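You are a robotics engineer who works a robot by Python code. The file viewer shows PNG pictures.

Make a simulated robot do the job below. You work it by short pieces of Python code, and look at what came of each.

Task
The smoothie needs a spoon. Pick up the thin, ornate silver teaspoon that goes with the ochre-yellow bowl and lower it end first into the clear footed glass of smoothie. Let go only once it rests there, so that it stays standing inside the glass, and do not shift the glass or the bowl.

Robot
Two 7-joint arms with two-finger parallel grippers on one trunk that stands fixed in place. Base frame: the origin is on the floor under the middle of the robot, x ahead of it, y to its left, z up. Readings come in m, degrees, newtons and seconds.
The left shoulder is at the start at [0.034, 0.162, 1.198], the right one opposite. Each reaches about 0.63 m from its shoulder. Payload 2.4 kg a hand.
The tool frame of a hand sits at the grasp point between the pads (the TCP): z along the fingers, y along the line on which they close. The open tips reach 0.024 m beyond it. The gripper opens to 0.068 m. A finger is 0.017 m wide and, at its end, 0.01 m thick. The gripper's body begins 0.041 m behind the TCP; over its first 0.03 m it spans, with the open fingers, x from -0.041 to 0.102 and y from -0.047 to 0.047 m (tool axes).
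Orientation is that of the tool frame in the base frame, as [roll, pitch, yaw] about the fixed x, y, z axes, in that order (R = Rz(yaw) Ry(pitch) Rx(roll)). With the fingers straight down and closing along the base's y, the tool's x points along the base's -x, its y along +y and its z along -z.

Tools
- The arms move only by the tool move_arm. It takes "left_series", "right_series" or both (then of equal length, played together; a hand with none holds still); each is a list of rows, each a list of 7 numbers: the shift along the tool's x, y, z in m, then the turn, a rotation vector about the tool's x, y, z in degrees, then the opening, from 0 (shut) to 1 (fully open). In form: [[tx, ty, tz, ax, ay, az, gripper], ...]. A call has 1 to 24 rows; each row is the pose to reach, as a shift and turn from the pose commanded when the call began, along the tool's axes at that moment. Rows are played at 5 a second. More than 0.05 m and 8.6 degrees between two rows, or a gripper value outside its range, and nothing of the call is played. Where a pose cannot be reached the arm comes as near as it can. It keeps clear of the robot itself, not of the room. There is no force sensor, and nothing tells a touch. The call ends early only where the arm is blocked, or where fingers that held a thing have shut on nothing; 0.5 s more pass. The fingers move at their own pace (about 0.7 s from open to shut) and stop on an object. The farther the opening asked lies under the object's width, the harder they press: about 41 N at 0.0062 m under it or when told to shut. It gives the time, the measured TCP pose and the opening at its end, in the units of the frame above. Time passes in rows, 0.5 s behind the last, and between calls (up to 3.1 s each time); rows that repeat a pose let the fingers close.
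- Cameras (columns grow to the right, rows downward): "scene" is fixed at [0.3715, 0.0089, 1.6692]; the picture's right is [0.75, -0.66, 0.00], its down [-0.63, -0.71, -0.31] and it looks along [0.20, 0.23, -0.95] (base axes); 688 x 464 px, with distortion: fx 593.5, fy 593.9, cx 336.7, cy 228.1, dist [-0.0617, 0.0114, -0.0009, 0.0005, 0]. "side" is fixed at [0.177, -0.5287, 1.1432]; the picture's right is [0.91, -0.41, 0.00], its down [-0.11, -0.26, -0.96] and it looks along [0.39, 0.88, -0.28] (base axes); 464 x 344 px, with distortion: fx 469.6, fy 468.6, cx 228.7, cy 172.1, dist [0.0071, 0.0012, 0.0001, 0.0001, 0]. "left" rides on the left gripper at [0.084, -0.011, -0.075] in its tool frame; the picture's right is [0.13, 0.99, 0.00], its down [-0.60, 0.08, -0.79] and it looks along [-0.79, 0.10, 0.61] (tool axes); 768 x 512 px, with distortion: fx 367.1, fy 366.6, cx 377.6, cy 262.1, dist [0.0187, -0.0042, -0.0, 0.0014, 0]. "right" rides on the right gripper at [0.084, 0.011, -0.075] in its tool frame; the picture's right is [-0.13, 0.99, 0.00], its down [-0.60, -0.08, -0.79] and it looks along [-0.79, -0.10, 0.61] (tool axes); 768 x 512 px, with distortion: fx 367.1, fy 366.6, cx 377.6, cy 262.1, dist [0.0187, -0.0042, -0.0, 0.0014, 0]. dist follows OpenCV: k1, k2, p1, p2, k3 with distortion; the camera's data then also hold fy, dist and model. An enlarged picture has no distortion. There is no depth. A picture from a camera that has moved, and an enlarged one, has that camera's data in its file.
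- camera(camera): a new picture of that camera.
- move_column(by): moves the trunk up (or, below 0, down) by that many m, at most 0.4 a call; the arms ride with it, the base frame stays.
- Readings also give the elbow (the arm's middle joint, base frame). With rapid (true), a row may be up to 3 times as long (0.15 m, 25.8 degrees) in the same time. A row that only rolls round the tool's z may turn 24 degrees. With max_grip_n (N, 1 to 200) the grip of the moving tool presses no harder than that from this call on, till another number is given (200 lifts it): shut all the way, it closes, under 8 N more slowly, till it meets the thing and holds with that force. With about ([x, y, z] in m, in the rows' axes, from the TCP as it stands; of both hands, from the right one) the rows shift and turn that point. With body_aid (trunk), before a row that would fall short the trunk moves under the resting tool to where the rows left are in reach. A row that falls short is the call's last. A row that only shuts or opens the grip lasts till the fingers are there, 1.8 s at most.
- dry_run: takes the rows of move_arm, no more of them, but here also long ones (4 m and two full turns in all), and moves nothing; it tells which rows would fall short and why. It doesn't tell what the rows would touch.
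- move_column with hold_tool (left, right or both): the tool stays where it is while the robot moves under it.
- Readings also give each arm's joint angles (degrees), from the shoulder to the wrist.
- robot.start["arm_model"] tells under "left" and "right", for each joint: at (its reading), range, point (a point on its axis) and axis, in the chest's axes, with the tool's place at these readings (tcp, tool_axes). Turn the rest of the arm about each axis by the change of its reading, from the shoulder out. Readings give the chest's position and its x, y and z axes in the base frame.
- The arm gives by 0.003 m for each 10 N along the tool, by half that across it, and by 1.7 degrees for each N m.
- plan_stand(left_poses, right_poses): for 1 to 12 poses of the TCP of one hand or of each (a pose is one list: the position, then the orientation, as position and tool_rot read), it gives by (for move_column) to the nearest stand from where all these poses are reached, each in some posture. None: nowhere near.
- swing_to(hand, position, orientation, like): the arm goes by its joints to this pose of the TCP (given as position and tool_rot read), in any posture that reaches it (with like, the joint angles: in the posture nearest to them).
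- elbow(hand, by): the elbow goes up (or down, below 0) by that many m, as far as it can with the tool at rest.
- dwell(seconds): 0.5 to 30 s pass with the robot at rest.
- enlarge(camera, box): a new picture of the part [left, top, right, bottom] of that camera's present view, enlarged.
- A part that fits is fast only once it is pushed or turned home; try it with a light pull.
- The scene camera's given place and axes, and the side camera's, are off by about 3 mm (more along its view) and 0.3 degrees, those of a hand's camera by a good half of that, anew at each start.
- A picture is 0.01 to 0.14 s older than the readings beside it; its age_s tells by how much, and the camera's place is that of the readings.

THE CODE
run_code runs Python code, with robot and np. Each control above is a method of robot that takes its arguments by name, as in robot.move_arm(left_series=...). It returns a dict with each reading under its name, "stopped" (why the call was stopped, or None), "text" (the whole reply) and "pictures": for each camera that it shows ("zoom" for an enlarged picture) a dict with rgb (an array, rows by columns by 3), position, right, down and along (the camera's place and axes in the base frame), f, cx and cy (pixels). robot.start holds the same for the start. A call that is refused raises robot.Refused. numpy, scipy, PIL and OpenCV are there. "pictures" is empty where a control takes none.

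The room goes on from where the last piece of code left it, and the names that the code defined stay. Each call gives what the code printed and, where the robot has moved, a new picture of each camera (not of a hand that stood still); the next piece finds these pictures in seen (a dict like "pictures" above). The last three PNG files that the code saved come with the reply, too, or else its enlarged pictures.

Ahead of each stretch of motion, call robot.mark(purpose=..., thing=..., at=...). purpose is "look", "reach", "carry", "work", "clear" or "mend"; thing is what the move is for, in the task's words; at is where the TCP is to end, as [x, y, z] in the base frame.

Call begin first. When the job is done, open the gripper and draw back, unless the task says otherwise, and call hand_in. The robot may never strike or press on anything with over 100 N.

Request:
begin()

```text
The code runs in /workdir/runs/start0.
time_s: 0.0
left_position: [0.3588, 0.2961, 1.0531]
left_tool_rot: [-180.0, 0.0, -180.0]
left_opening: 0.0682
left_joint angles: [-38.0, 125.3, 26.2, 96.8, 114.9, -68.0, 22.2]
left_elbow: [0.1491, 0.3498, 1.2906]
right_position: [0.3646, 0.0068, 1.0396]
right_tool_rot: [-179.8, -0.1, -180.0]
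right_opening: 0.0679
right_joint angles: [88.1, 14.6, -80.8, 88.8, -95.5, 97.6, -106.6]
right_elbow: [0.2715, -0.1983, 1.179]
trunk travel left (down, up): [-0.411, 0.438]
chest position: [0.0194, 0.0017, 1.1971]
chest axes: [[0.998, 0.0003, -0.0635], [-0.0004, 1.0, -0.0017], [0.0635, 0.0017, 0.998]]
at 0 s; pictures: scene, right, left, side
```

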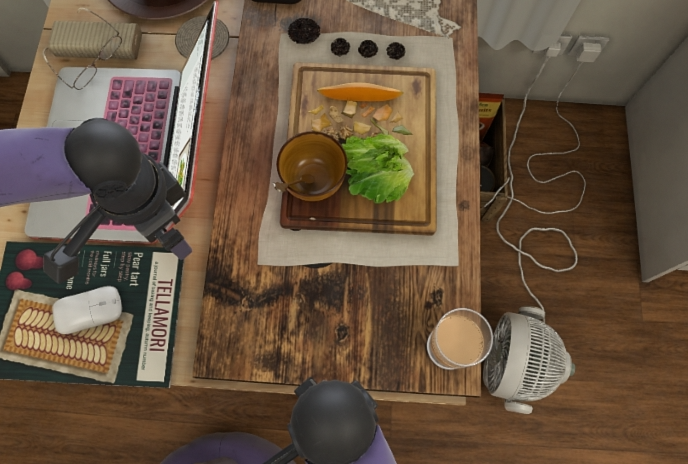

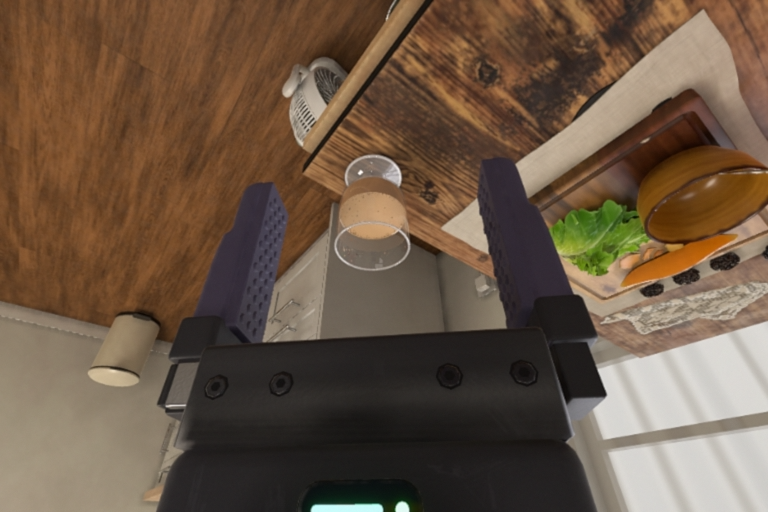

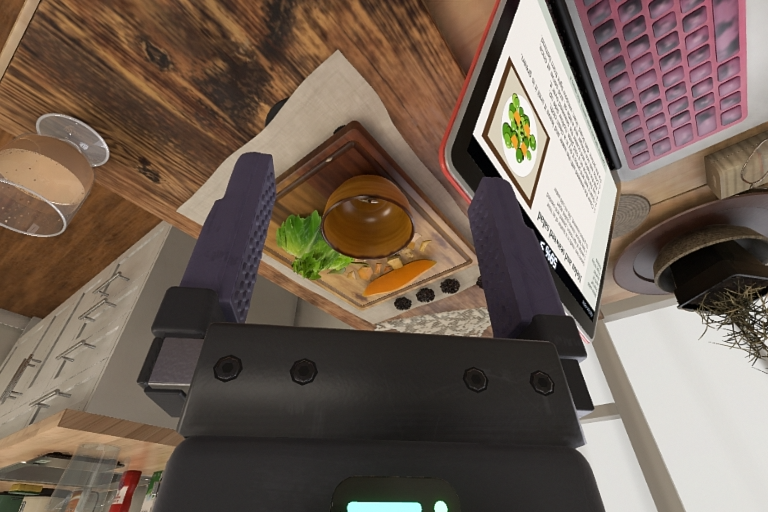

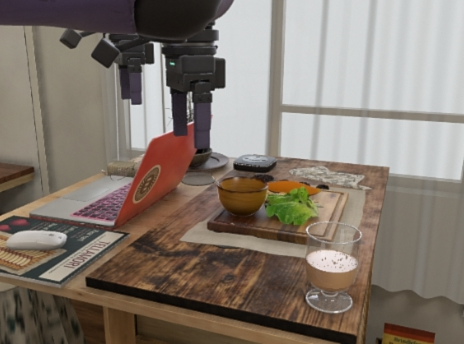

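```python
from PIL import Image
import json
S=robot.start
print(S.keys())
print(json.dumps(S['arm_model'],default=lambda o: np.array(o).tolist()))
for k,p in S['pictures'].items():
    print(k,{a:b for a,b in p.items() if a!='rgb'})
z1=robot.enlarge(camera='scene',box=[255,115,375,215])['pictures']['zoom']
z2=robot.enlarge(camera='side',box=[200,160,300,235])['pictures']['zoom']
z3=robot.enlarge(camera='left',box=[290,130,450,280])['pictures']['zoom']
for z in (z1,z2,z3): print(z['rgb'].shape,{a:b for a,b in z.items() if a!='rgb'})
```

```text
dict_keys(['stopped', 'text', 'time_s', 'left_position', 'left_tool_rot', 'left_opening', 'left_joint angles', 'left_elbow', 'right_position', 'right_tool_rot', 'right_opening', 'right_joint angles', 'right_elbow', 'trunk travel left (down, up)', 'chest position', 'chest axes', 'pictures', 'arm_model'])
{"left": {"at": [-38.0, 125.31, 26.24, 96.83, 114.86, -67.99, 22.23], "range": [[-66.0, 170.0], [-23.0, 147.0], [-147.0, 147.0], [2.0, 144.0], [-164.0, 164.0], [-115.0, 115.0], [-172.0, 172.0]], "point": [[0.014, 0.0991, 0.0002], [0.014, 0.1602, 0.0004], [0.0394, 0.2187, 0.0333], [0.123, 0.3485, 0.1031], [0.1974, 0.3442, 0.0919], [0.3297, 0.2916, 0.0443], [0.3335, 0.2918, -0.0105]], "axis": [[0.0001, -1.0, -0.0017], [0.791, 0.0011, -0.6118], [-0.3535, -0.8153, -0.4585], [-0.0982, 0.5198, -0.8486], [-0.8816, 0.3501, 0.3165], [-0.3776, -0.9256, -0.0278], [-0.0679, -0.0023, 0.9977]], "slides": [false, false, false, false, false, false, false], "tcp": [0.341, 0.292, -0.1213], "tool_axes": [[-0.9977, 0.0003, -0.0679], [0.0001, 1.0, 0.0023], [0.0679, 0.0023, -0.9977]]}, "right": {"at": [88.13, 14.61, -80.81, 88.8, -95.48, 97.63, -106.62], "range": [[-66.0, 170.0], [-23.0, 147.0], [-147.0, 147.0], [2.0, 144.0], [-164.0, 164.0], [-115.0, 115.0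], [-172.0, 172.0]], "point": [[0.0141, -0.1031, -0.0001], [0.0141, -0.1643, -0.0002], [0.0835, -0.1824, -0.0022], [0.2521, -0.1996, -0.0027], [0.2966, -0.1396, 0.0074], [0.3377, 0.0029, 0.0305], [0.3414, 0.0031, -0.0244]], "axis": [[0.0001, -1.0, -0.0017], [-0.0277, 0.0017, -0.9996], [0.9673, -0.2521, -0.0272], [-0.013, -0.1563, 0.9876], [0.2735, 0.9495, 0.1539], [-0.9562, 0.2858, -0.064], [0.0675, 0.0023, -0.9977]], "slides": [false, false, false, false, false, false, false], "tcp": [0.3489, 0.0033, -0.1351], "tool_axes": [[-0.9977, -0.0002, -0.0675], [-0.0003, 1.0, 0.0023], [0.0675, 0.0023, -0.9977]]}}
scene {'position': array([0.3715, 0.0089, 1.6692]), 'right': array([ 0.7504, -0.661 ,  0.    ]), 'down': array([-0.6292, -0.7142, -0.3067]), 'along': array([ 0.2027,  0.2301, -0.9518]), 'f': 593.5, 'cx': 336.7, 'cy': 228.1, 'fy': 593.9, 'dist': array([-0.0617,  0.0114, -0.0009,  0.0005,  0.    ]), 'model': 'radial', 'age_s': 0.044}
right {'position': array([0.2808, 0.0184, 1.1151]), 'right': array([ 0.1293,  0.9916, -0.0012]), 'down': array([ 0.6043, -0.0778,  0.793 ]), 'along': array([ 0.7862, -0.1033, -0.6092]), 'f': 367.1, 'cx': 377.6, 'cy': 262.1, 'fy': 366.6, 'dist': array([ 0.0187, -0.0042, -0.    ,  0.0014,  0.    ]), 'model': 'radial', 'age_s': 0.026}
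left {'position': array([0.2745, 0.2837, 1.1291]), 'right': array([-0.129 ,  0.9916, -0.001 ]), 'down': array([0.6047, 0.0795, 0.7925]), 'along': array([ 0.7859,  0.1018, -0.6098]), 'f': 367.1, 'cx': 377.6, 'cy': 262.1, 'fy': 366.6, 'dist': array([ 0.0187, -0.0042, -0.    ,  0.0014,  0.    ]), 'model': 'radial', 'age_s': 0.02}
side {'position': array([ 0.177 , -0.5287,  1.1432]), 'right': array([ 0.9126, -0.4089,  0.    ]), 'down': array([-0.1149, -0.2564, -0.9597]), 'along': array([ 0.3924,  0.8758, -0.2809]), 'f': 469.6, 'cx': 228.7, 'cy': 172.1, 'fy': 468.6, 'dist': array([0.0071, 0.0012, 0.0001, 0.0001, 0.    ]), 'model': 'radial', 'age_s': 0.046}
(459, 688, 3) {'position': array([0.3715, 0.0089, 1.6692]), 'right': array([ 0.7504, -0.661 ,  0.    ]), 'down': array([-0.6292, -0.7142, -0.3067]), 'along': array([ 0.2027,  0.2301, -0.9518]), 'f': 2714.1, 'cx': 443.6, 'cy': 518.4, 'age_s': 0.044}
(348, 464, 3) {'position': array([ 0.177 , -0.5287,  1.1432]), 'right': array([ 0.9126, -0.4089,  0.    ]), 'down': array([-0.1149, -0.2564, -0.9597]), 'along': array([ 0.3924,  0.8758, -0.2809]), 'f': 2175.0, 'cx': 133.4, 'cy': 56.0, 'age_s': 0.046}
(512, 768, 3) {'position': array([0.2745, 0.2837, 1.1291]), 'right': array([-0.129 ,  0.9916, -0.001 ]), 'down': array([0.6047, 0.0795, 0.7925]), 'along': array([ 0.7859,  0.1018, -0.6098]), 'f': 1254.0, 'cx': 410.1, 'cy': 450.8, 'age_s': 0.02}
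at 0 s; pictures: 002_zoom.png, 003_zoom.png, 004_zoom.png
```

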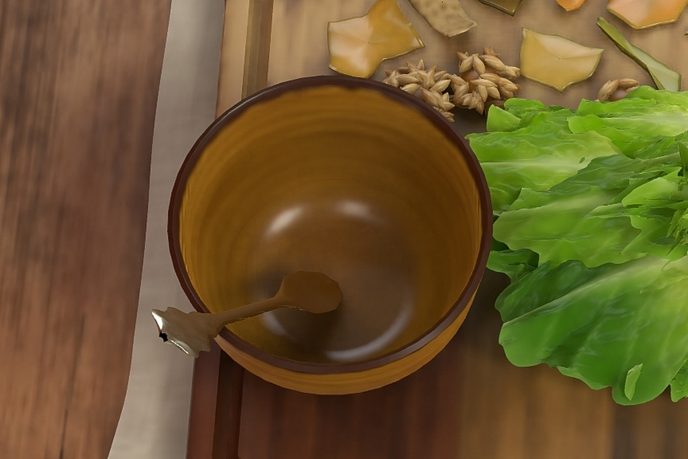

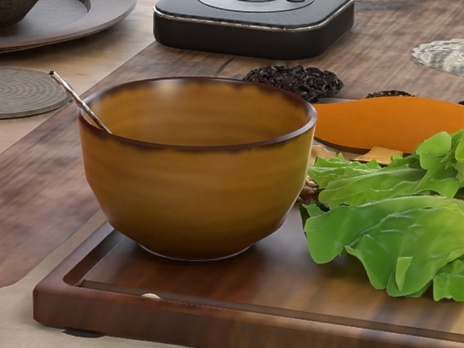

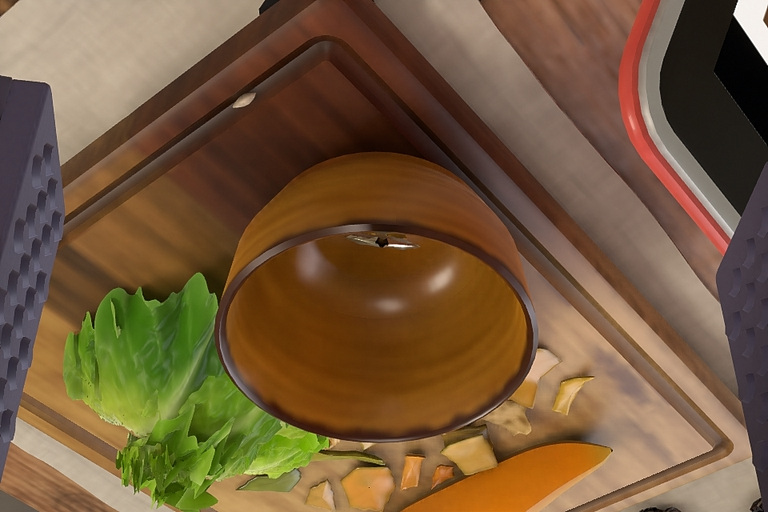

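```python
z4=robot.enlarge(camera='right',box=[630,130,768,250])['pictures']['zoom']
z5=robot.enlarge(camera='scene',box=[265,160,335,205])['pictures']['zoom']
z6=robot.enlarge(camera='side',box=[200,165,250,202])['pictures']['zoom']
for z in (z4,z5,z6): print(z['rgb'].shape,{a:b for a,b in z.items() if a in('f','cx','cy')})
```

```text
(512, 768, 3) {'f': 1581.8, 'cx': -922.3, 'cy': 563.3}
(459, 688, 3) {'f': 5823.6, 'cx': 704.7, 'cy': 676.8}
(348, 464, 3) {'f': 4354.8, 'cx': 266.2, 'cy': 67.8}
at 0 s; pictures: 005_zoom.png, 006_zoom.png, 007_zoom.png
```

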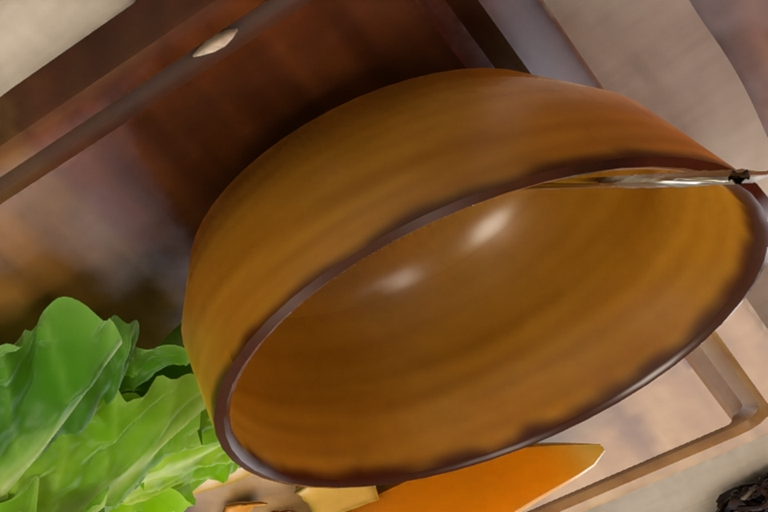

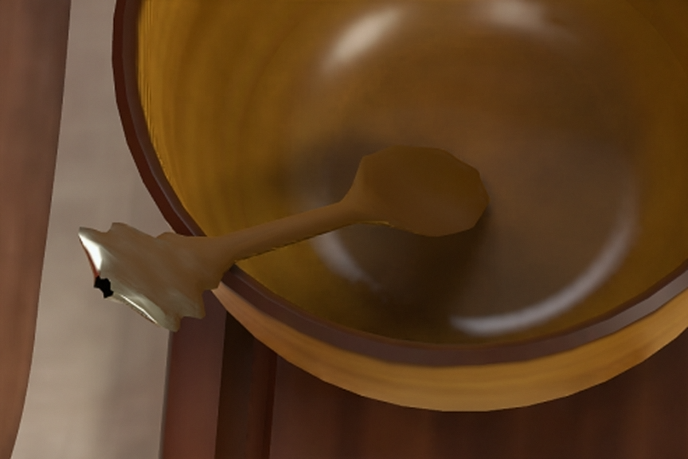

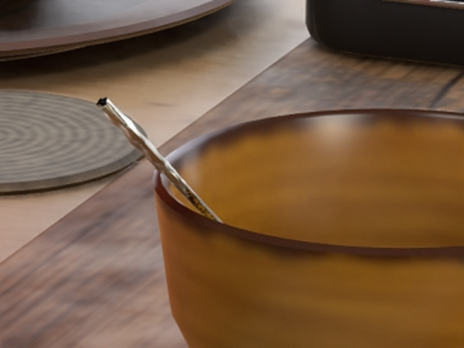

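```python
g1=robot.enlarge(camera='scene',box=[405,295,515,385])['pictures']['zoom']
g2=robot.enlarge(camera='side',box=[280,210,390,325])['pictures']['zoom']
g3=robot.enlarge(camera='right',box=[310,140,440,285])['pictures']['zoom']
for z in (g1,g2,g3): print(z['rgb'].shape,{a:b for a,b in z.items() if a in('f','cx','cy')})
```

```text
(459, 688, 3) {'f': 2975.4, 'cx': -279.0, 'cy': -335.7}
(348, 464, 3) {'f': 1419.5, 'cx': -89.1, 'cy': -114.8}
(512, 768, 3) {'f': 1296.5, 'cx': 393.1, 'cy': 430.8}
at 0 s; pictures: 008_zoom.png, 009_zoom.png, 010_zoom.png
```

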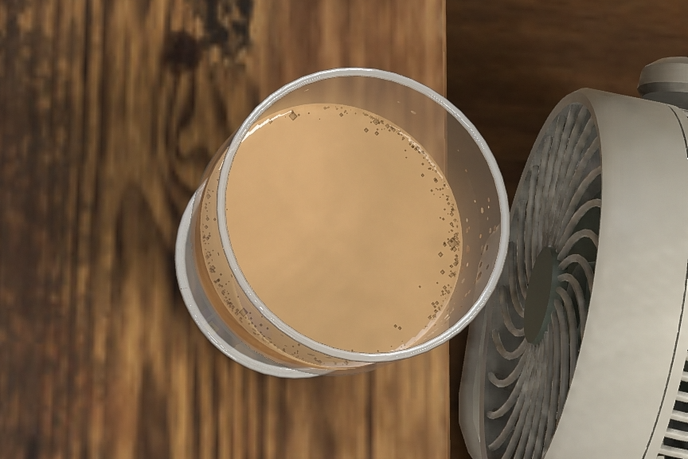

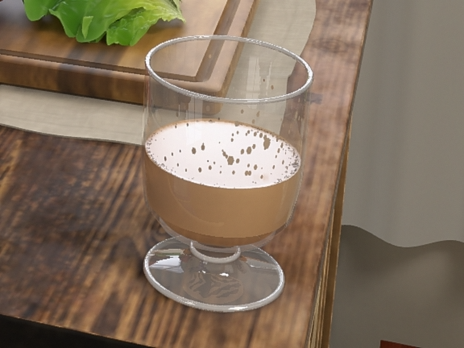

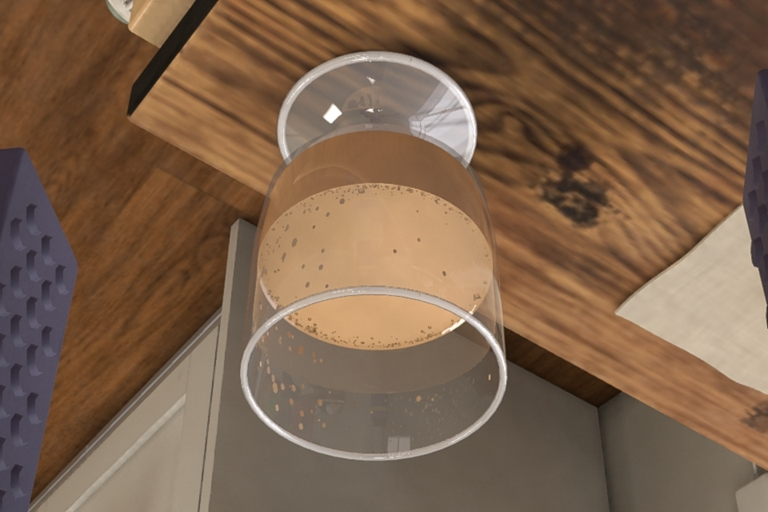

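```python
import cv2
from scipy.optimize import least_squares
from scipy.spatial.transform import Rotation as Rot
np.set_printoptions(precision=4,suppress=True,linewidth=150)
def camR(p):
    M=np.array([p['right'],p['down'],p['along']],float).T
    U,_,Vt=np.linalg.svd(M); return U@Vt
def ray(p,u,v):
    if p.get('dist') is not None:
        K=np.array([[p['f'],0,p['cx']],[0,p.get('fy',p['f']),p['cy']],[0,0,1]])
        x,y=cv2.undistortPoints(np.array([[[u,v]]],float),K,np.array(p['dist'],float))[0,0]
    else:
        x=(u-p['cx'])/p['f'];y=(v-p['cy'])/p['f']
    d=camR(p)@np.array([x,y,1.]);return np.array(p['position'],float),d/np.linalg.norm(d)
def proj(p,X):
    X=np.atleast_2d(np.array(X,float));c=(X-np.array(p['position']))@camR(p)
    if p.get('dist') is not None:
        K=np.array([[p['f'],0,p['cx']],[0,p.get('fy',p['f']),p['cy']],[0,0,1]])
        return cv2.projectPoints(c,np.zeros(3),np.zeros(3),K,np.array(p['dist'],float))[0][:,0]
    return np.c_[c[:,0]/c[:,2]*p['f']+p['cx'],c[:,1]/c[:,2]*p['f']+p['cy']]
def tri(obs):
    A=np.zeros((3,3));b=np.zeros(3);rs=[]
    for p,u,v in obs:
        o,d=ray(p,u,v);M=np.eye(3)-np.outer(d,d);A+=M;b+=M@o;rs.append((o,M))
    X=np.linalg.solve(A,b)
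    return X,np.array([np.linalg.norm(M@(X-o)) for o,M in rs])
def atz(p,u,v,z):
    o,d=ray(p,u,v);return o+d*(z-o[2])/d[2]
def fitcircle(obs,x0):
    def res(x):
        r=[]
        for p,pts in obs:
            th=np.linspace(0,2*np.pi,1440)
            C=np.c_[x[0]+x[3]*np.cos(th),x[1]+x[3]*np.sin(th),np.full_like(th,x[2])]
            uv=proj(p,C); sc=np.linalg.norm(np.array(x[:3])-p['position'])/p['f']
            for q in pts:
                dd=np.linalg.norm(uv-np.array(q),axis=1);i=dd.argmin();t=uv[(i+1)%1439]-uv[i-1 if i else -2];t/=np.linalg.norm(t)
                e=np.array(q)-uv[i]
                r.append((t[0]*e[1]-t[1]*e[0])*sc)
        return np.array(r)
    s=least_squares(res,x0,x_scale=0.01,diff_step=1e-4);return s.x,s.fun
tip,e=tri([(z5,102,287),(z6,102,101),(z3,382,242),(z4,739,176)]);print('tip',tip,e)
print(tri([(z5,102,287),(z6,102,101)]),tri([(z3,382,242),(z4,739,176)]))
bowl_obs=[(z1,[(173,230),(330,80),(487,220),(330,368),(222,122),(440,326),(440,122)]),
 (z2,[(81,110),(200,78),(314,115),(200,148),(130,139),(280,137)]),
 (z3,[(220,330),(376,227),(534,330),(376,438),(270,258),(480,253)]),
 (z4,[(222,420),(330,487),(440,213),(650,162),(600,410)])]
B,f=fitcircle(bowl_obs,[.6,.3,.85,.05]);print('bowl',B,f*1000)
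rim_obs=[(g1,[(221,210),(358,72),(505,215),(368,357),(262,107),(467,315)]),
 (g2,[(147,62),(225,37),(311,73),(235,101),(180,89)]),
 (g3,[(245,374),(372,290),(503,374),(375,456)])]
G,f=fitcircle(rim_obs,[.53,0,.88,.04]);print('rim',G,f*1000)
foot_obs=[(g1,[(180,255),(290,373),(215,335)]),(g2,[(145,265),(283,278),(220,309)]),(g3,[(281,130),(375,55),(474,130)])]
F,f=fitcircle(foot_obs,[.53,0,.78,.035]);print('foot',F,f*1000)
liq_obs=[(g1,[(201,235),(330,103),(462,240)]),(g2,[(145,148),(301,160),(222,120),(225,188)]),(g3,[(259,265),(492,265),(375,183),(375,349)])]
L,f=fitcircle(liq_obs,[.53,0,.83,.035]);print('liq',L,f*1000)
```

```text
tip [0.5134 0.3063 0.8724] [0.0015 0.001  0.0007 0.0006]
(array([0.5133, 0.3055, 0.8727]), array([0.0012, 0.0012])) (array([0.5135, 0.3067, 0.8724]), array([0.0006, 0.0006]))
bowl [0.5862 0.312  0.8443 0.0523] [-1.9187 -0.6316  1.3142 -0.0063 -1.9196  1.1438  0.0451  1.0715 -0.7282 -0.6025  0.3636 -0.2366 -0.4368 -0.6095  1.1184  1.3035 -1.4836 -0.6568
  1.9657 -0.5271  1.3657 -0.9337 -0.4781  1.2145]
rim [ 0.5675 -0.0254  0.8728  0.0376] [-0.5924 -0.1645  0.7768  0.0953 -0.3974 -0.0275  1.1344 -0.2867 -0.5861  0.4401  0.1481 -0.5634 -0.6486  0.382   0.4748]
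foot [ 0.5676 -0.025   0.7637  0.0328] [-1.1557  0.7841 -1.1597  1.7971 -0.5137  0.7439  0.0138 -0.8394  0.4854]
liq [ 0.5678 -0.0252  0.8286  0.0364] [-0.7497 -0.2262  0.8955  1.4318 -0.8307 -0.7416  0.4109 -0.4302  0.1826 -0.7684  0.7854]
at 0 s; pictures: none, as the robot has not moved
```

```python
def plane(p,a,b):
    o,d1=ray(p,*a);o,d2=ray(p,*b);n=np.cross(d1,d2);return o,n/np.linalg.norm(n)
def hit(p,u,v,o0,n):
    o,d=ray(p,u,v);return o+d*((o0-o)@n)/(d@n)
P1=plane(z5,(102,287),(480,182)); P1b=plane(z5,(225,250),(345,213))
P2=plane(z6,(102,101),(218,221))
P4=plane(z4,(739,177),(530,186))
print(P1,P1b,P2,P4)
for a,b in((P1,P2),(P1b,P2),(P1,P4),(P1b,P4)):
    d=np.cross(a[1],b[1]);d/=np.linalg.norm(d);d*=np.sign(d[0]);print(d,np.degrees(np.arcsin(d[2])),np.degrees(np.arctan2(d[1],d[0])))
names={'tip':(102,287),'cornerA':(79,229),'cornerB':(173,330),'A2':(120,223),'B2':(203,316),'A3':(168,233),'B3':(216,287),'neckA':(210,237),'neckB':(235,262),'stemA':(340,203),'stemB':(355,222),'bowlA':(410,147),'bowlB':(435,237),'end':(487,190)}
for k,(u,v) in names.items():
    print(k,hit(z5,u,v,*P2),hit(z5,u,v,*P4))
# corners seen by left camera
print(tri([(z5,79,229),(z3,420,246)]),tri([(z5,173,330),(z3,346,237)]))
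# glass profile
n=np.array([G[0],G[1],0])-np.array([0.177,-0.5287,0]);n/=np.linalg.norm(n)
for uv in [(146,62),(143,150),(143,190),(152,212),(165,230),(190,243),(240,250),(268,238),(285,222),(298,195),(302,160),(312,73)]:
    X=hit(g2,*uv,G[:3],n);print(uv,X,np.linalg.norm(X[:2]-G[:2]))
z7=robot.enlarge(camera='left',box=[345,185,395,218])['pictures']['zoom']
z8=robot.enlarge(camera='right',box=[715,155,768,190])['pictures']['zoom']
g4=robot.enlarge(camera='left',box=[0,100,130,250])['pictures']['zoom']
```

```text
(array([0.3715, 0.0089, 1.6692]), array([-0.3851, -0.8403, -0.3816])) (array([0.3715, 0.0089, 1.6692]), array([-0.3594, -0.8518, -0.3811])) (array([ 0.177 , -0.5287,  1.1432]), array([-0.7483,  0.0874, -0.6576])) (array([0.2808, 0.0184, 1.1151]), array([-0.7509,  0.0545, -0.6582]))
[ 0.6621  0.0366 -0.7486] -48.46551390852011 3.16163548201422
[ 0.6627  0.0546 -0.7469] -48.322091596632866 4.706120423890105
[ 0.6603  0.0381 -0.7501] -48.596650975169645 3.301273520260862
[ 0.6604  0.0563 -0.7488] -48.48340460750668 4.876485079907731
tip [0.5151 0.3063 0.8694] [0.5146 0.3053 0.8722]
cornerA [0.5189 0.3168 0.8664] [0.5185 0.316  0.8685]
cornerB [0.5198 0.2966 0.8627] [0.5192 0.2954 0.8661]
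A2 [0.5256 0.3164 0.8588] [0.5251 0.3156 0.861 ]
B2 [0.5258 0.2977 0.856 ] [0.5252 0.2966 0.8593]
A3 [0.5313 0.313  0.8519] [0.5308 0.3122 0.8542]
B3 [0.5314 0.3021 0.8503] [0.5308 0.301  0.8533]
neckA [0.537  0.3108 0.8451] [0.5365 0.3099 0.8476]
neckB [0.5375 0.3056 0.8438] [0.5369 0.3046 0.8466]
stemA [0.5617 0.3119 0.8171] [0.5612 0.3111 0.8195]
stemB [0.5615 0.308  0.8169] [0.5609 0.3071 0.8195]
bowlA [0.5814 0.3195 0.7957] [0.5809 0.3188 0.7976]
bowlB [0.5723 0.3022 0.8037] [0.5716 0.3011 0.8068]
end [0.588  0.3086 0.7867] [0.5874 0.3077 0.7893]
(array([0.5193, 0.3178, 0.865 ]), array([0.0004, 0.0004])) (array([0.5198, 0.2967, 0.8637]), array([0.0004, 0.0004]))
(146, 62) [ 0.5366 -0.0013  0.8711] 0.039180380560212634
(143, 150) [ 0.5371 -0.0018  0.8248] 0.03849400147672961
(143, 190) [ 0.5379 -0.0024  0.8032] 0.03751220067674309
(152, 212) [ 0.5418 -0.0054  0.7918] 0.03259045870006876
(165, 230) [ 0.5472 -0.0095  0.7827] 0.025806643024817263
(190, 243) [ 0.557  -0.0172  0.7772] 0.013355966988370814
(240, 250) [ 0.576  -0.032   0.7767] 0.0107465655787756
(268, 238) [ 0.5861 -0.0398  0.7851] 0.02349124651003502
(285, 222) [ 0.5919 -0.0442  0.7948] 0.03080038480622005
(298, 195) [ 0.5958 -0.0473  0.8099] 0.03574794863942112
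(302, 160) [ 0.5962 -0.0476  0.8285] 0.03621034164208304
(312, 73) [ 0.5971 -0.0483  0.8734] 0.03735445357113471
at 0 s; pictures: 011_zoom.png, 012_zoom.png, 013_zoom.png
```

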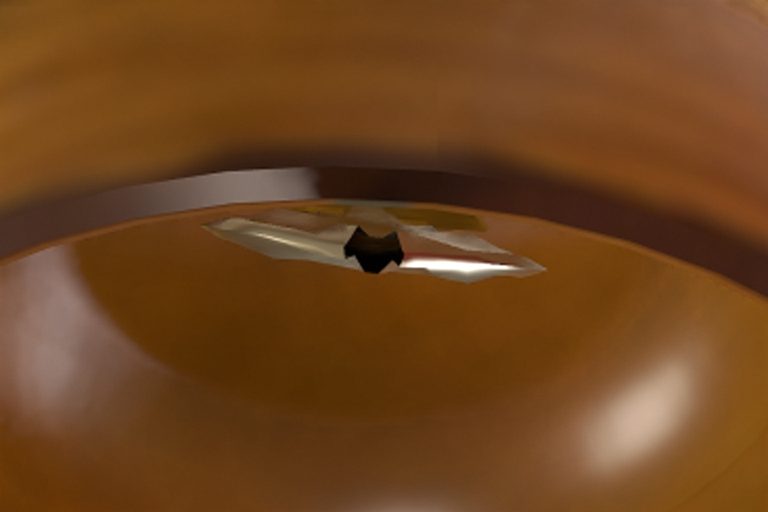

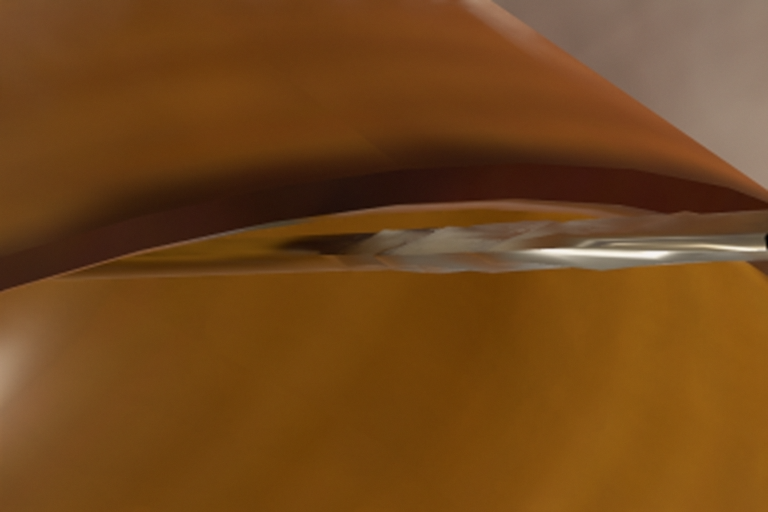

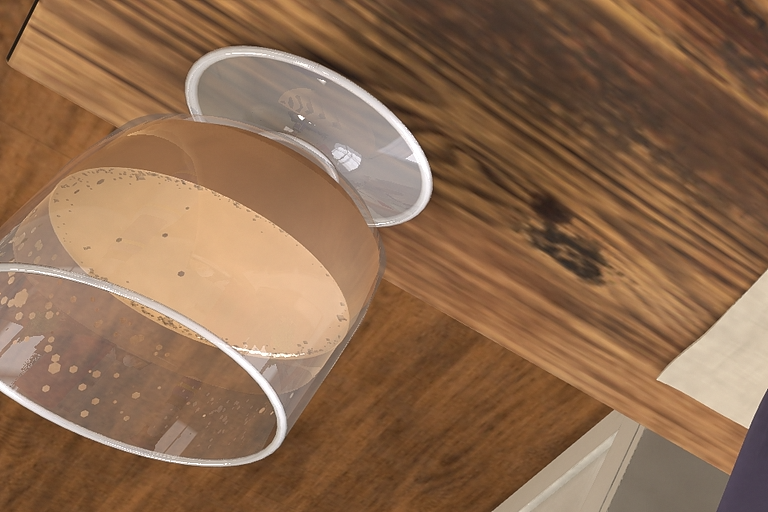

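```python
P=S['pictures']
l1=robot.enlarge(camera='scene',box=[120,120,270,260])['pictures']['zoom']
l2=robot.enlarge(camera='side',box=[90,100,240,240])['pictures']['zoom']
l3=robot.enlarge(camera='left',box=[400,0,700,200])['pictures']['zoom']
def toolR(tilt,az,roll=0):
    R0=np.diag([-1.,1,-1])
    return Rot.from_euler('z',az,degrees=True).as_matrix()@Rot.from_euler('y',-tilt,degrees=True).as_matrix()@R0@Rot.from_euler('z',roll,degrees=True).as_matrix()
def rpy(R): return Rot.from_matrix(R).as_euler('xyz',degrees=True)
def pose(p,R): return [float(x) for x in list(p)+list(rpy(R))]
print(toolR(41.5,0))
for t in (0,20,30,40,50,60):
    for az in(-20,):
        r=robot.plan_stand(left_poses=[pose([0.535,-0.013,0.9],toolR(t,az)),pose([0.535,-0.013,1.0],toolR(t,az))])
        print(t,az,r['text'])
for t in (0,20,41,60,70):
    r=robot.plan_stand(left_poses=[pose([0.51,0.306,0.875],toolR(t,3))])
    print('grasp',t,r['text'])
```

```text
[[-0.749   0.      0.6626]
 [ 0.      1.      0.    ]
 [-0.6626  0.     -0.749 ]]
0 -20 by: None
20 -20 by: None
30 -20 by: None
40 -20 by: None
50 -20 by: None
60 -20 by: -0.4
grasp 0 by: None
grasp 20 by: -0.2
grasp 41 by: -0.2
grasp 60 by: -0.2
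grasp 70 by: -0.2
at 0 s; pictures: scene, side, 014_zoom.png, 015_zoom.png, 016_zoom.png
```

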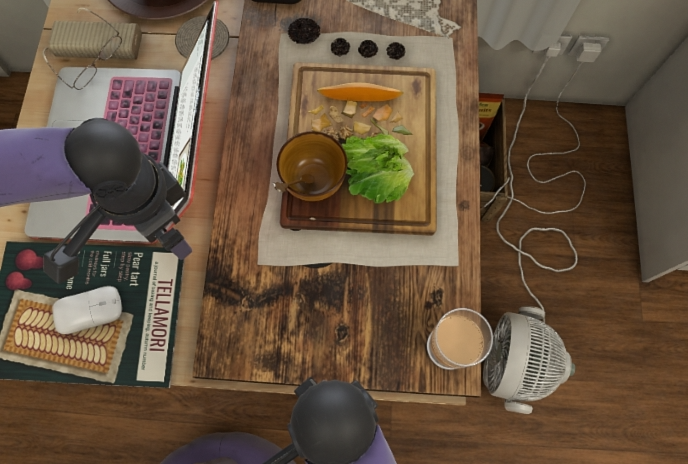

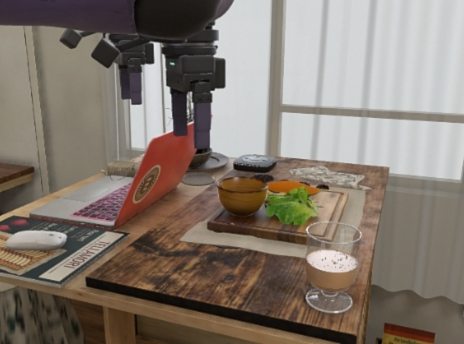

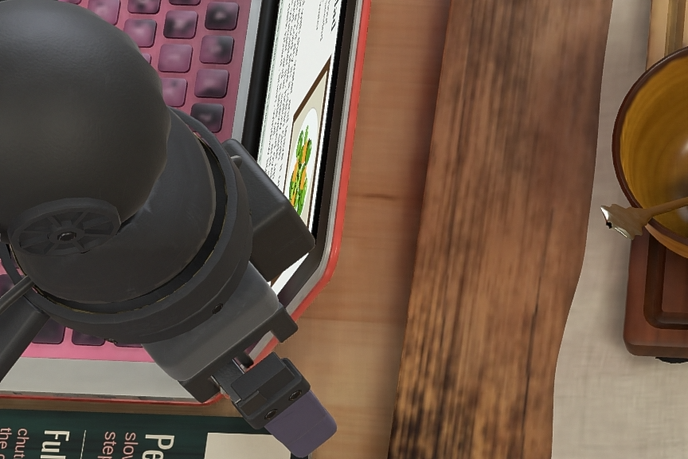

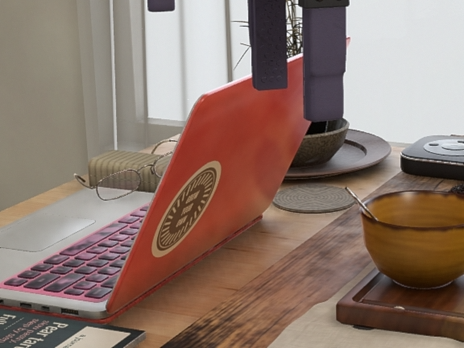

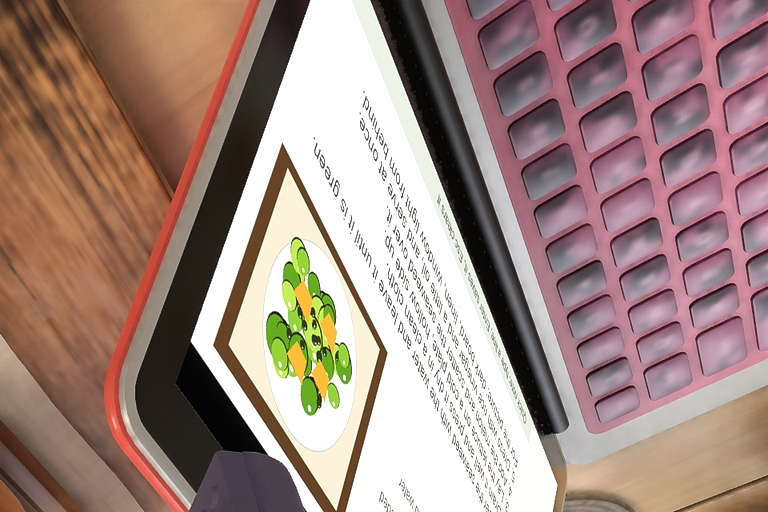

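```python
LC,e=tri([(l1,332,275),(l2,203,96),(l3,107,405)]);print('lid near top corner',LC,e)
LF,e=tri([(P['scene'],216,3),(l2,349,38),(P['left'],592,342)]);print('lid far top',LF,e)
LH,e=tri([(l1,215,400),(l2,105,316)]);print('hinge near',LH,e)
for uv in [(194,378),(481,396),(0,380),(465,404),(280,228),(436,233)]:
    print(uv,atz(P['scene'],*uv,0.76))
for k in('left','right'):
    print(k,proj(P['scene'],P[k]['position']),proj(P['side'],P[k]['position']))
    print(k,proj(P['scene'],S[k+'_position']),proj(P['side'],S[k+'_position']))
AM=S['arm_model']
Cp=np.array(S['chest position']);CA=np.array(S['chest axes']).T
def fk(hand,q,Cp=Cp,CA=CA):
    m=AM[hand];T=np.eye(4);pts=[]
    for i in range(7):
        a=np.array(m['axis'][i]);a=a/np.linalg.norm(a);p=np.array(m['point'][i])
        pts.append(T[:3,:3]@p+T[:3,3])
        R=Rot.from_rotvec(a*np.radians(q[i]-m['at'][i])).as_matrix()
        Ti=np.eye(4);Ti[:3,:3]=R;Ti[:3,3]=p-R@p;T=T@Ti
    tcp=T[:3,:3]@np.array(m['tcp'])+T[:3,3];R=T[:3,:3]@np.array(m['tool_axes']).T
    return Cp+CA@tcp,CA@R,np.array([Cp+CA@p for p in pts])
print(fk('left',S['left_joint angles']))
print(fk('right',S['right_joint angles']))
h1=robot.enlarge(camera='side',box=[40,0,260,165])['pictures']['zoom']
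h2=robot.enlarge(camera='scene',box=[0,100,230,300])['pictures']['zoom']
```

```text
lid near top corner [0.4043 0.3348 0.9505] [0.0023 0.0021 0.0028]
lid far top [0.6213 0.5656 0.9475] [0.0029 0.0004 0.0031]
hinge near [0.3306 0.4061 0.7541] [0.0003 0.0003]
(194, 378) [0.2484 0.193  0.76  ]
(481, 396) [ 0.5527 -0.1099  0.76  ]
(0, 380) [0.0202 0.3851 0.76  ]
(465, 404) [ 0.5268 -0.1021  0.76  ]
(280, 228) [0.4967 0.2892 0.76  ]
(436, 233) [0.6794 0.117  0.76  ]
left [[ 69.5151 259.9386]] [[77.0065 43.9169]]
left [[155.7596 220.6113]] [[130.4171  88.6036]]
right [[251.5967 480.4489]] [[113.864   60.8448]]
right [[332.9989 424.3596]] [[189.4699 123.398 ]]
(array([0.3518, 0.2938, 1.0538]), array([[-1.    , -0.0007,  0.0037],
       [-0.0007,  1.    ,  0.0003],
       [-0.0037,  0.0003, -1.    ]]), array([[0.0333, 0.1008, 1.1962],
       [0.0333, 0.1619, 1.1963],
       [0.0607, 0.2205, 1.2275],
       [0.1485, 0.3504, 1.2916],
       [0.2221, 0.3462, 1.2756],
       [0.3511, 0.2937, 1.2198],
       [0.3514, 0.2938, 1.1648]]))
(array([0.359, 0.005, 1.04 ]), array([[-1.    , -0.0003,  0.004 ],
       [-0.0004,  1.    ,  0.0012],
       [-0.004 ,  0.0012, -1.    ]]), array([[ 0.0335, -0.1014,  1.1963],
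       [ 0.0335, -0.1626,  1.1963],
       [ 0.1027, -0.1807,  1.1899],
       [ 0.2709, -0.1978,  1.1786],
       [ 0.3159, -0.1378,  1.1858],
       [ 0.3583,  0.0048,  1.206 ],
       [ 0.3585,  0.0049,  1.1509]]))
at 0 s; pictures: 029_zoom.png, 030_zoom.png
```

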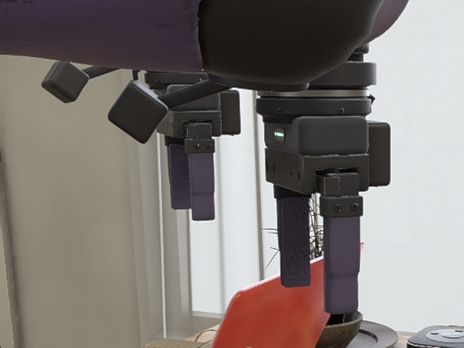

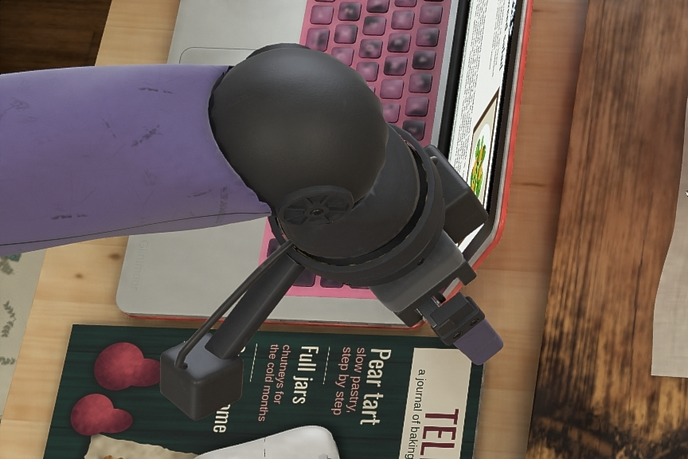

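```python
import time
t0=time.time()
q=np.array(S['left_joint angles']);
for e in (2,5,10,15,20,30,40):
    q2=q.copy();q2[3]=e;_,_,pts=fk('left',q2);print(e,np.linalg.norm(pts[5]-pts[1]))
for z in (1.2,1.1,1.0,0.9,0.8):
    out=[]
    for x in (0.60,0.62,0.64,0.65,0.66,0.67,0.68,0.70,0.74):
        r=robot.plan_stand(left_poses=[pose([x,0.162,z],toolR(90,0))]);out.append((x,r['by']))
    print(z,out,time.time()-t0)
```

```text
2 0.4607605811586513
5 0.46176600347230606
10 0.4627393174739834
15 0.46283317262825574
20 0.4620473847925772
30 0.4578445517946806
40 0.4501629203659355
code8:10: UserWarning: Gimbal lock detected. Setting third angle to zero since it is not possible to uniquely determine all angles.
  r=robot.plan_stand(left_poses=[pose([x,0.162,z],toolR(90,0))]);out.append((x,r['by']))
1.2 [(0.6, 0.0), (0.62, 0.0), (0.64, 0.0), (0.65, None), (0.66, None), (0.67, None), (0.68, None), (0.7, None), (0.74, None)] 1.252500295639038
1.1 [(0.6, -0.1), (0.62, -0.1), (0.64, -0.1), (0.65, -0.1), (0.66, None), (0.67, None), (0.68, None), (0.7, None), (0.74, None)] 2.478665590286255
1.0 [(0.6, -0.2), (0.62, -0.3), (0.64, -0.3), (0.65, -0.3), (0.66, -0.3), (0.67, -0.3), (0.68, None), (0.7, None), (0.74, None)] 3.6962387561798096
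0.9 [(0.6, -0.3), (0.62, -0.3), (0.64, -0.4), (0.65, -0.4), (0.66, -0.4), (0.67, -0.4), (0.68, -0.4), (0.7, -0.4), (0.74, None)] 4.9694390296936035
0.8 [(0.6, -0.3), (0.62, -0.4), (0.64, -0.4), (0.65, -0.4), (0.66, -0.4), (0.67, -0.4), (0.68, -0.4), (0.7, -0.4), (0.74, None)] 6.2382495403289795
at 0 s; pictures: scene, side
```

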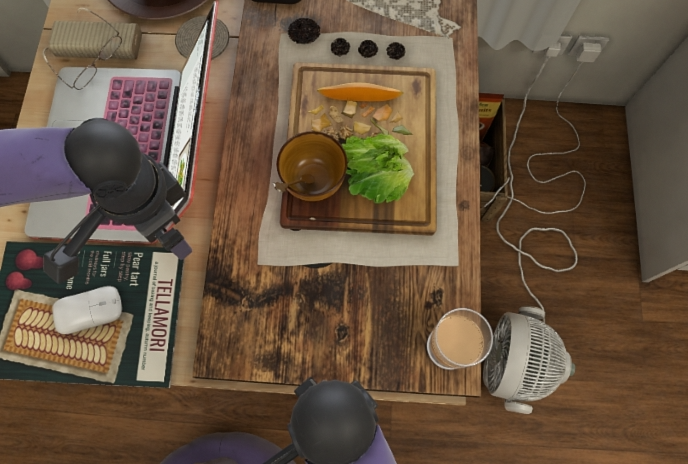

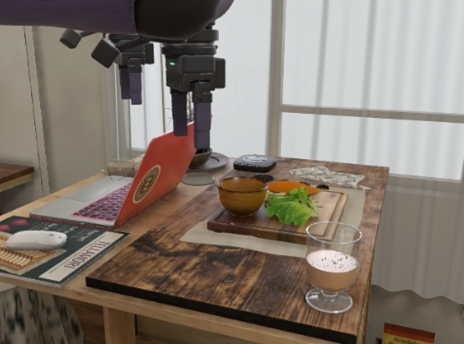

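```python
import warnings;warnings.filterwarnings('ignore')
def maxreach(zw,az,tilt=70,hand='left'):
    R=toolR(tilt,az);u=np.array([np.cos(np.radians(az)),np.sin(np.radians(az)),0])
    lo,hi=0.35,0.62;by=None
    for _ in range(8):
        m=(lo+hi)/2;w=np.array([0.034,0.162,zw])+m*u
        r=robot.plan_stand(left_poses=[pose(w+0.166*R[:,2],R)])['by']
        if r is None: hi=m
        else: lo=m;by=r
    return round(lo,4),by
for zw in (1.25,1.2,1.15,1.1,1.05,1.0,0.95,0.9,0.85,0.8,0.75,0.7,0.6,0.5):
    print(zw,maxreach(zw,0),maxreach(zw,-20))
```

```text
1.25 (0.4365, 0.0) (0.4365, 0.0)
1.2 (0.4396, 0.0) (0.4386, -0.1)
1.15 (0.4481, -0.1) (0.4481, -0.1)
1.1 (0.4555, -0.2) (0.4534, -0.2)
1.05 (0.465, -0.2) (0.4629, -0.2)
1.0 (0.4766, -0.3) (0.4734, -0.3)
0.95 (0.4861, -0.3) (0.4829, -0.3)
0.9 (0.5019, -0.4) (0.4966, -0.4)
0.85 (0.5114, -0.4) (0.5061, -0.4)
0.8 (0.5156, -0.4) (0.5103, -0.4)
0.75 (0.5135, -0.4) (0.5082, -0.4)
0.7 (0.5061, -0.4) (0.3521, -0.2)
0.6 (0.4713, -0.4) (0.3743, -0.3)
0.5 (0.4048, -0.4) (0.35, None)
at 0 s; pictures: scene, side
```

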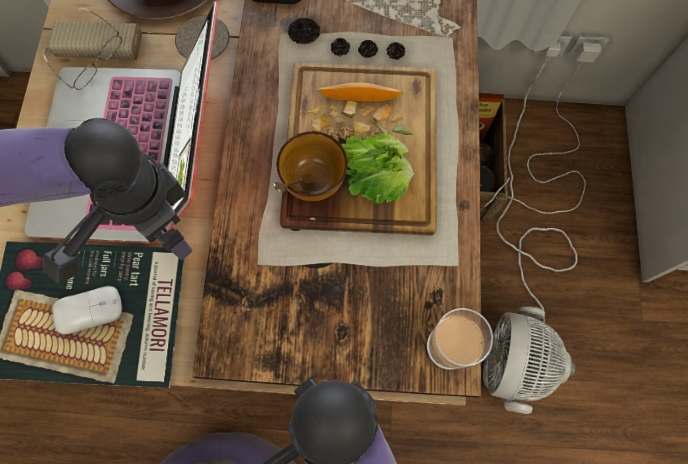

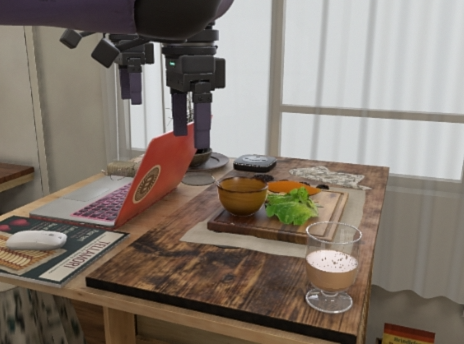

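```python
g5=robot.enlarge(camera='side',box=[295,255,372,313])['pictures']['zoom']
g6=robot.enlarge(camera='right',box=[320,148,430,222])['pictures']['zoom']
def overlay(p,name,lines=[],pts=[],scale=2):
    im=cv2.resize(np.ascontiguousarray(p['rgb']),None,fx=scale,fy=scale,interpolation=cv2.INTER_CUBIC)
    for X,c in lines:
        uv=(proj(p,X)+0.5)*scale-0.5
        cv2.polylines(im,[np.round(uv*8).astype(np.int32)],False,c,1,cv2.LINE_AA,3)
    for X,c in pts:
        for uv in (proj(p,X)+0.5)*scale-0.5: cv2.circle(im,tuple(int(round(a)) for a in uv),3,c,-1)
    Image.fromarray(im).save(name)
def circ(c,z,r):
    th=np.linspace(0,2*np.pi,90);return np.c_[c[0]+r*np.cos(th),c[1]+r*np.sin(th),np.full(90,z)]
overlay(g5,'a.png',pts=[([[G[0],G[1],z] for z in np.arange(0.76,0.83,0.01)],(255,0,0))])
overlay(g6,'b.png',pts=[([[G[0],G[1],z] for z in np.arange(0.76,0.83,0.01)],(255,0,0))],scale=1)
```

```text
at 0 s; pictures: a.png, b.png
```

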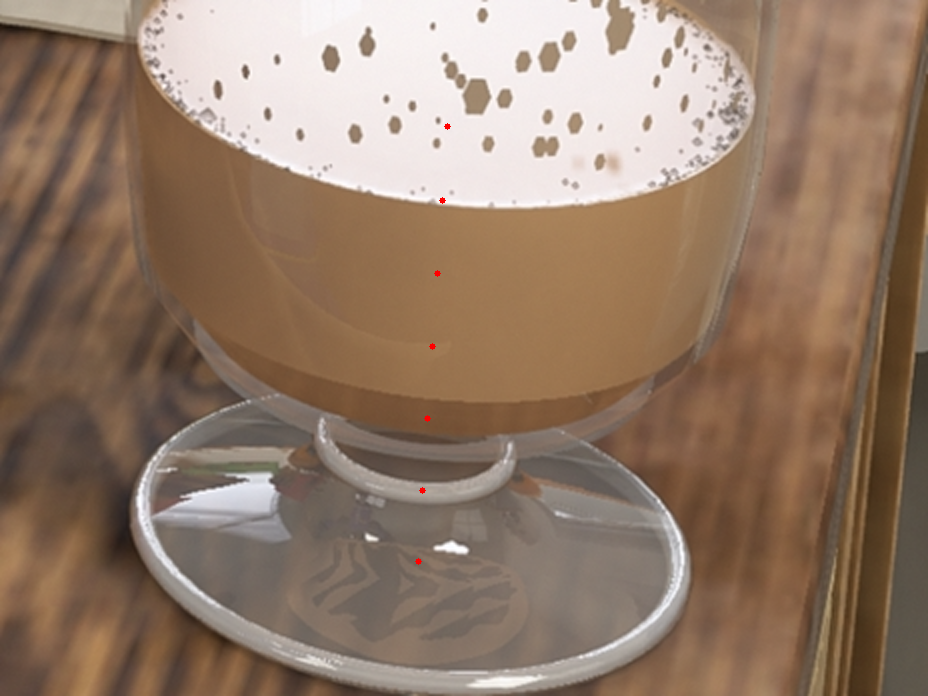

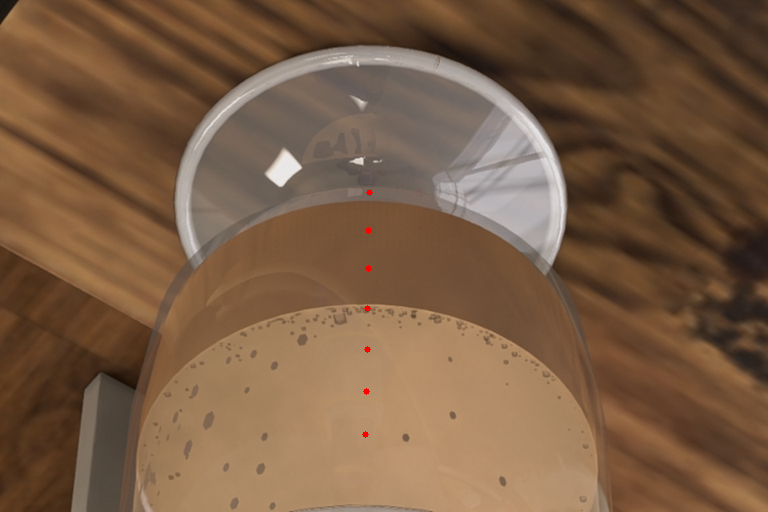

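```python
def fitring(p,pts,z0,r0):
    def res(x): return [np.linalg.norm(atz(p,u,v,x[0])[:2]-G[:2])-x[1] for u,v in pts]
    s_=least_squares(res,[z0,r0]);return s_.x,s_.fun
print(fitring(g5,[(215,201),(102,166),(345,175),(150,188),(300,194)],.8,.034))
print(fitring(g5,[(230,218),(150,203),(295,209),(180,213),(270,215)],.79,.024))
tip,e=tri([(z5,102,287),(z6,102,101),(z7,374,249),(z4,739,176)]);print(tip,e)
s=np.array([0.661,0.040,-0.749]);s/=np.linalg.norm(s)
a=hit(z7,546,268,tip+0.009*s,s);b=hit(z7,203,225,tip+0.009*s,s);w=(a-b);print('width',np.linalg.norm(w));w/=np.linalg.norm(w);n=np.cross(s,w);print(s,w,n)
def graspR(s,w,phi):
    c,sn=np.cos(np.radians(phi)),np.sin(np.radians(phi))
    z=s*c+w*sn;x=s*sn-w*c;return np.c_[x,np.cross(z,x),z]
PHI=28
Rg=graspR(s,w,PHI);pg=tip+0.015*s-0.024*Rg[:,2];print(Rg,pg,rpy(Rg))
ppre=pg-0.065*Rg[:,2];DROP=0.17
def Rof(r): return Rot.from_euler('xyz',r,degrees=True).as_matrix()
def rows(p0,R0,poses):
    return [[float(v) for v in list(R0.T@(p-p0))+list(Rot.from_matrix(R0.T@R).as_rotvec(degrees=True))+[g]] for p,R,g in poses]
def ease(N,a=0.25):
    t=(np.arange(N)+0.5)/N;v=np.minimum(1,np.minimum(t,1-t)/a);return np.cumsum(v)/v.sum()
def slerp(R0,R1,t): return R0@Rot.from_rotvec(t*Rot.from_matrix(R0.T@R1).as_rotvec()).as_matrix()
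def line(p0,R0,g0,p1,R1,g1,N): return [(p0+(p1-p0)*t,slerp(R0,R1,t),g0+(g1-g0)*t) for t in ease(N)]
lid=np.array([LC+(LF-LC)*a+(LH-LC)*b for a in np.linspace(-0.01,1,80) for b in np.linspace(-0.02,1,50)])
def segd(X,a,b):
    t=np.clip((X-a)@(b-a)/((b-a)@(b-a)),0,1);return np.linalg.norm(X-a-t[:,None]*(b-a),axis=1).min()
def boxd(X,lo,hi): return np.linalg.norm(np.maximum(0,np.maximum(np.array(lo)-X,X-np.array(hi))),axis=1).min()
def clear(X,p,R,g):
    Y=(X-p)@R;h=g*0.034+0.014
    return np.array([boxd(Y,[-.011,-h,-.041],[.011,h,.024]),boxd(Y,[-.045,-.05,-.11],[.105,.05,-.041]),segd(Y,np.array([0,0,-.11]),np.array([0,0,-.166]))-0.05])
pL=np.array(S['left_position']);RL=Rof(S['left_tool_rot']);pR=np.array(S['right_position']);RR=Rof(S['right_tool_rot'])
print('turn',np.degrees(Rot.from_matrix(RL.T@Rg).magnitude()))
GO=0.40
N=13
pathL=line(pL,RL,1,ppre+[0,0,DROP],Rg,GO,N)
pathR=line(pR,RR,1,np.array([0.30,-0.18,0.95]),RR,1,N)
print(np.min([clear(lid,*x) for x in pathL],0))
print(np.min([clear(lid,ppre+[0,0,d],Rg,GO) for d in np.linspace(0,DROP,18)],0))
print(np.min([clear(lid,pg-d*Rg[:,2],Rg,GO) for d in np.linspace(0,.065,18)],0))
print(robot.dry_run(left_series=rows(pL,RL,pathL),right_series=rows(pR,RR,pathR))['text'])
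def placepose(tipxyz,psi,tau,Lfree=0.097):
    ps,ta=np.radians(psi),np.radians(tau)
    s_=np.array([np.sin(ta)*np.cos(ps),np.sin(ta)*np.sin(ps),-np.cos(ta)]);w_=np.array([-np.sin(ps),np.cos(ps),0])
    R=graspR(s_,w_,PHI);return np.array(tipxyz)-Lfree*s_-0.024*R[:,2],R
for psi in(-50,-65,-80):
  for tau in(10,15,20):
    p,R=placepose([G[0],G[1],0.783],psi,tau);wr=p-0.166*R[:,2]
    print(psi,tau,p,np.linalg.norm(wr-[0.056,0.162,1.028]),robot.plan_stand(left_poses=[pose(pg,Rg),pose(p,R)])['by'])
for x in (0.62,0.63,0.64,0.645,0.65,0.66):
    R=toolR(60,0);p=np.array([x-0.166,0.162,1.198])+0.166*R[:,2]
    print(round(x-0.2,3),robot.dry_run(left_series=rows(pL,RL,[(p,R,1)]))['text'])
```

```text
(array([0.801 , 0.0336]), array([-0.0003,  0.0017, -0.0006,  0.0007, -0.0016]))
(array([0.792 , 0.0254]), array([-0.0007,  0.0011, -0.0003,  0.0006, -0.0008]))
[0.5134 0.3063 0.8724] [0.0015 0.0011 0.0007 0.0006]
width 0.021783243782686108
[ 0.6612  0.04   -0.7492] [-0.0065  0.9988  0.0476] [ 0.7502 -0.0266  0.6607]
[[ 0.3161 -0.7502  0.5807]
 [-0.8631  0.0266  0.5043]
 [-0.3938 -0.6607 -0.6391]] [0.5094 0.2948 0.8765] [-134.0513   23.1889  -69.8851]
turn 108.97664108934997
[0.082  0.1408 0.1668]
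[0.0733 0.0498 0.0791]
[0.0845 0.0505 0.0512]
every row is in reach
-50 10 [ 0.5457 -0.0169  0.8994] 0.46394567726190206 None
-50 15 [ 0.5393 -0.0092  0.8972] 0.4431621244488978 None
-50 20 [ 0.5329 -0.0016  0.8941] 0.4230675051103343 -0.3
-65 10 [ 0.5487 -0.0115  0.8994] 0.4505835951892758 None
-65 15 [ 0.5444 -0.0024  0.8972] 0.43366673994759386 -0.2
-65 20 [0.5402 0.0065 0.8941] 0.41768937350727325 -0.2
-80 10 [ 0.5529 -0.0071  0.8994] 0.44485740373396976 None
-80 15 [0.5511 0.0028 0.8972] 0.43361262879570156 -0.3
-80 20 [0.5494 0.0125 0.8941] 0.4235333770067956 -0.3
0.42 left hand would fall short: row 1 (row 1: joint 1, 2 at its end (1 is at the shoulder); short by 0.036 m and 7.0 degrees; another posture of the arm reaches the last pose; with body_aid the robot looks for a place from which the rows are in reach)
0.43 left hand would fall short: row 1 (row 1: joint 1, 2 at its end (1 is at the shoulder); short by 0.046 m and 10.0 degrees; another posture of the arm reaches the last pose; with body_aid the robot looks for a place from which the rows are in reach)
0.44 left hand would fall short: row 1 (row 1: joint 1, 2 at its end (1 is at the shoulder); short by 0.059 m and 12.0 degrees; another posture of the arm reaches the last pose; with body_aid the robot looks for a place from which the rows are in reach)
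0.445 left hand would fall short: row 1 (row 1: joint 1, 2 at its end (1 is at the shoulder); short by 0.066 m and 13.0 degrees; another posture of the arm reaches the last pose; with body_aid the robot looks for a place from which the rows are in reach)
0.45 left hand would fall short: row 1 (row 1: joint 1, 2 at its end (1 is at the shoulder); short by 0.072 m and 14.0 degrees; another posture of the arm reaches the last pose; with body_aid the robot looks for a place from which the rows are in reach)
0.46 left hand would fall short: row 1 (row 1: joint 1, 2 at its end (1 is at the shoulder); short by 0.084 m and 16.0 degrees; another posture of the arm reaches the last pose; with body_aid the robot looks for a place from which the rows are in reach)
at 0 s; pictures: scene, side
```

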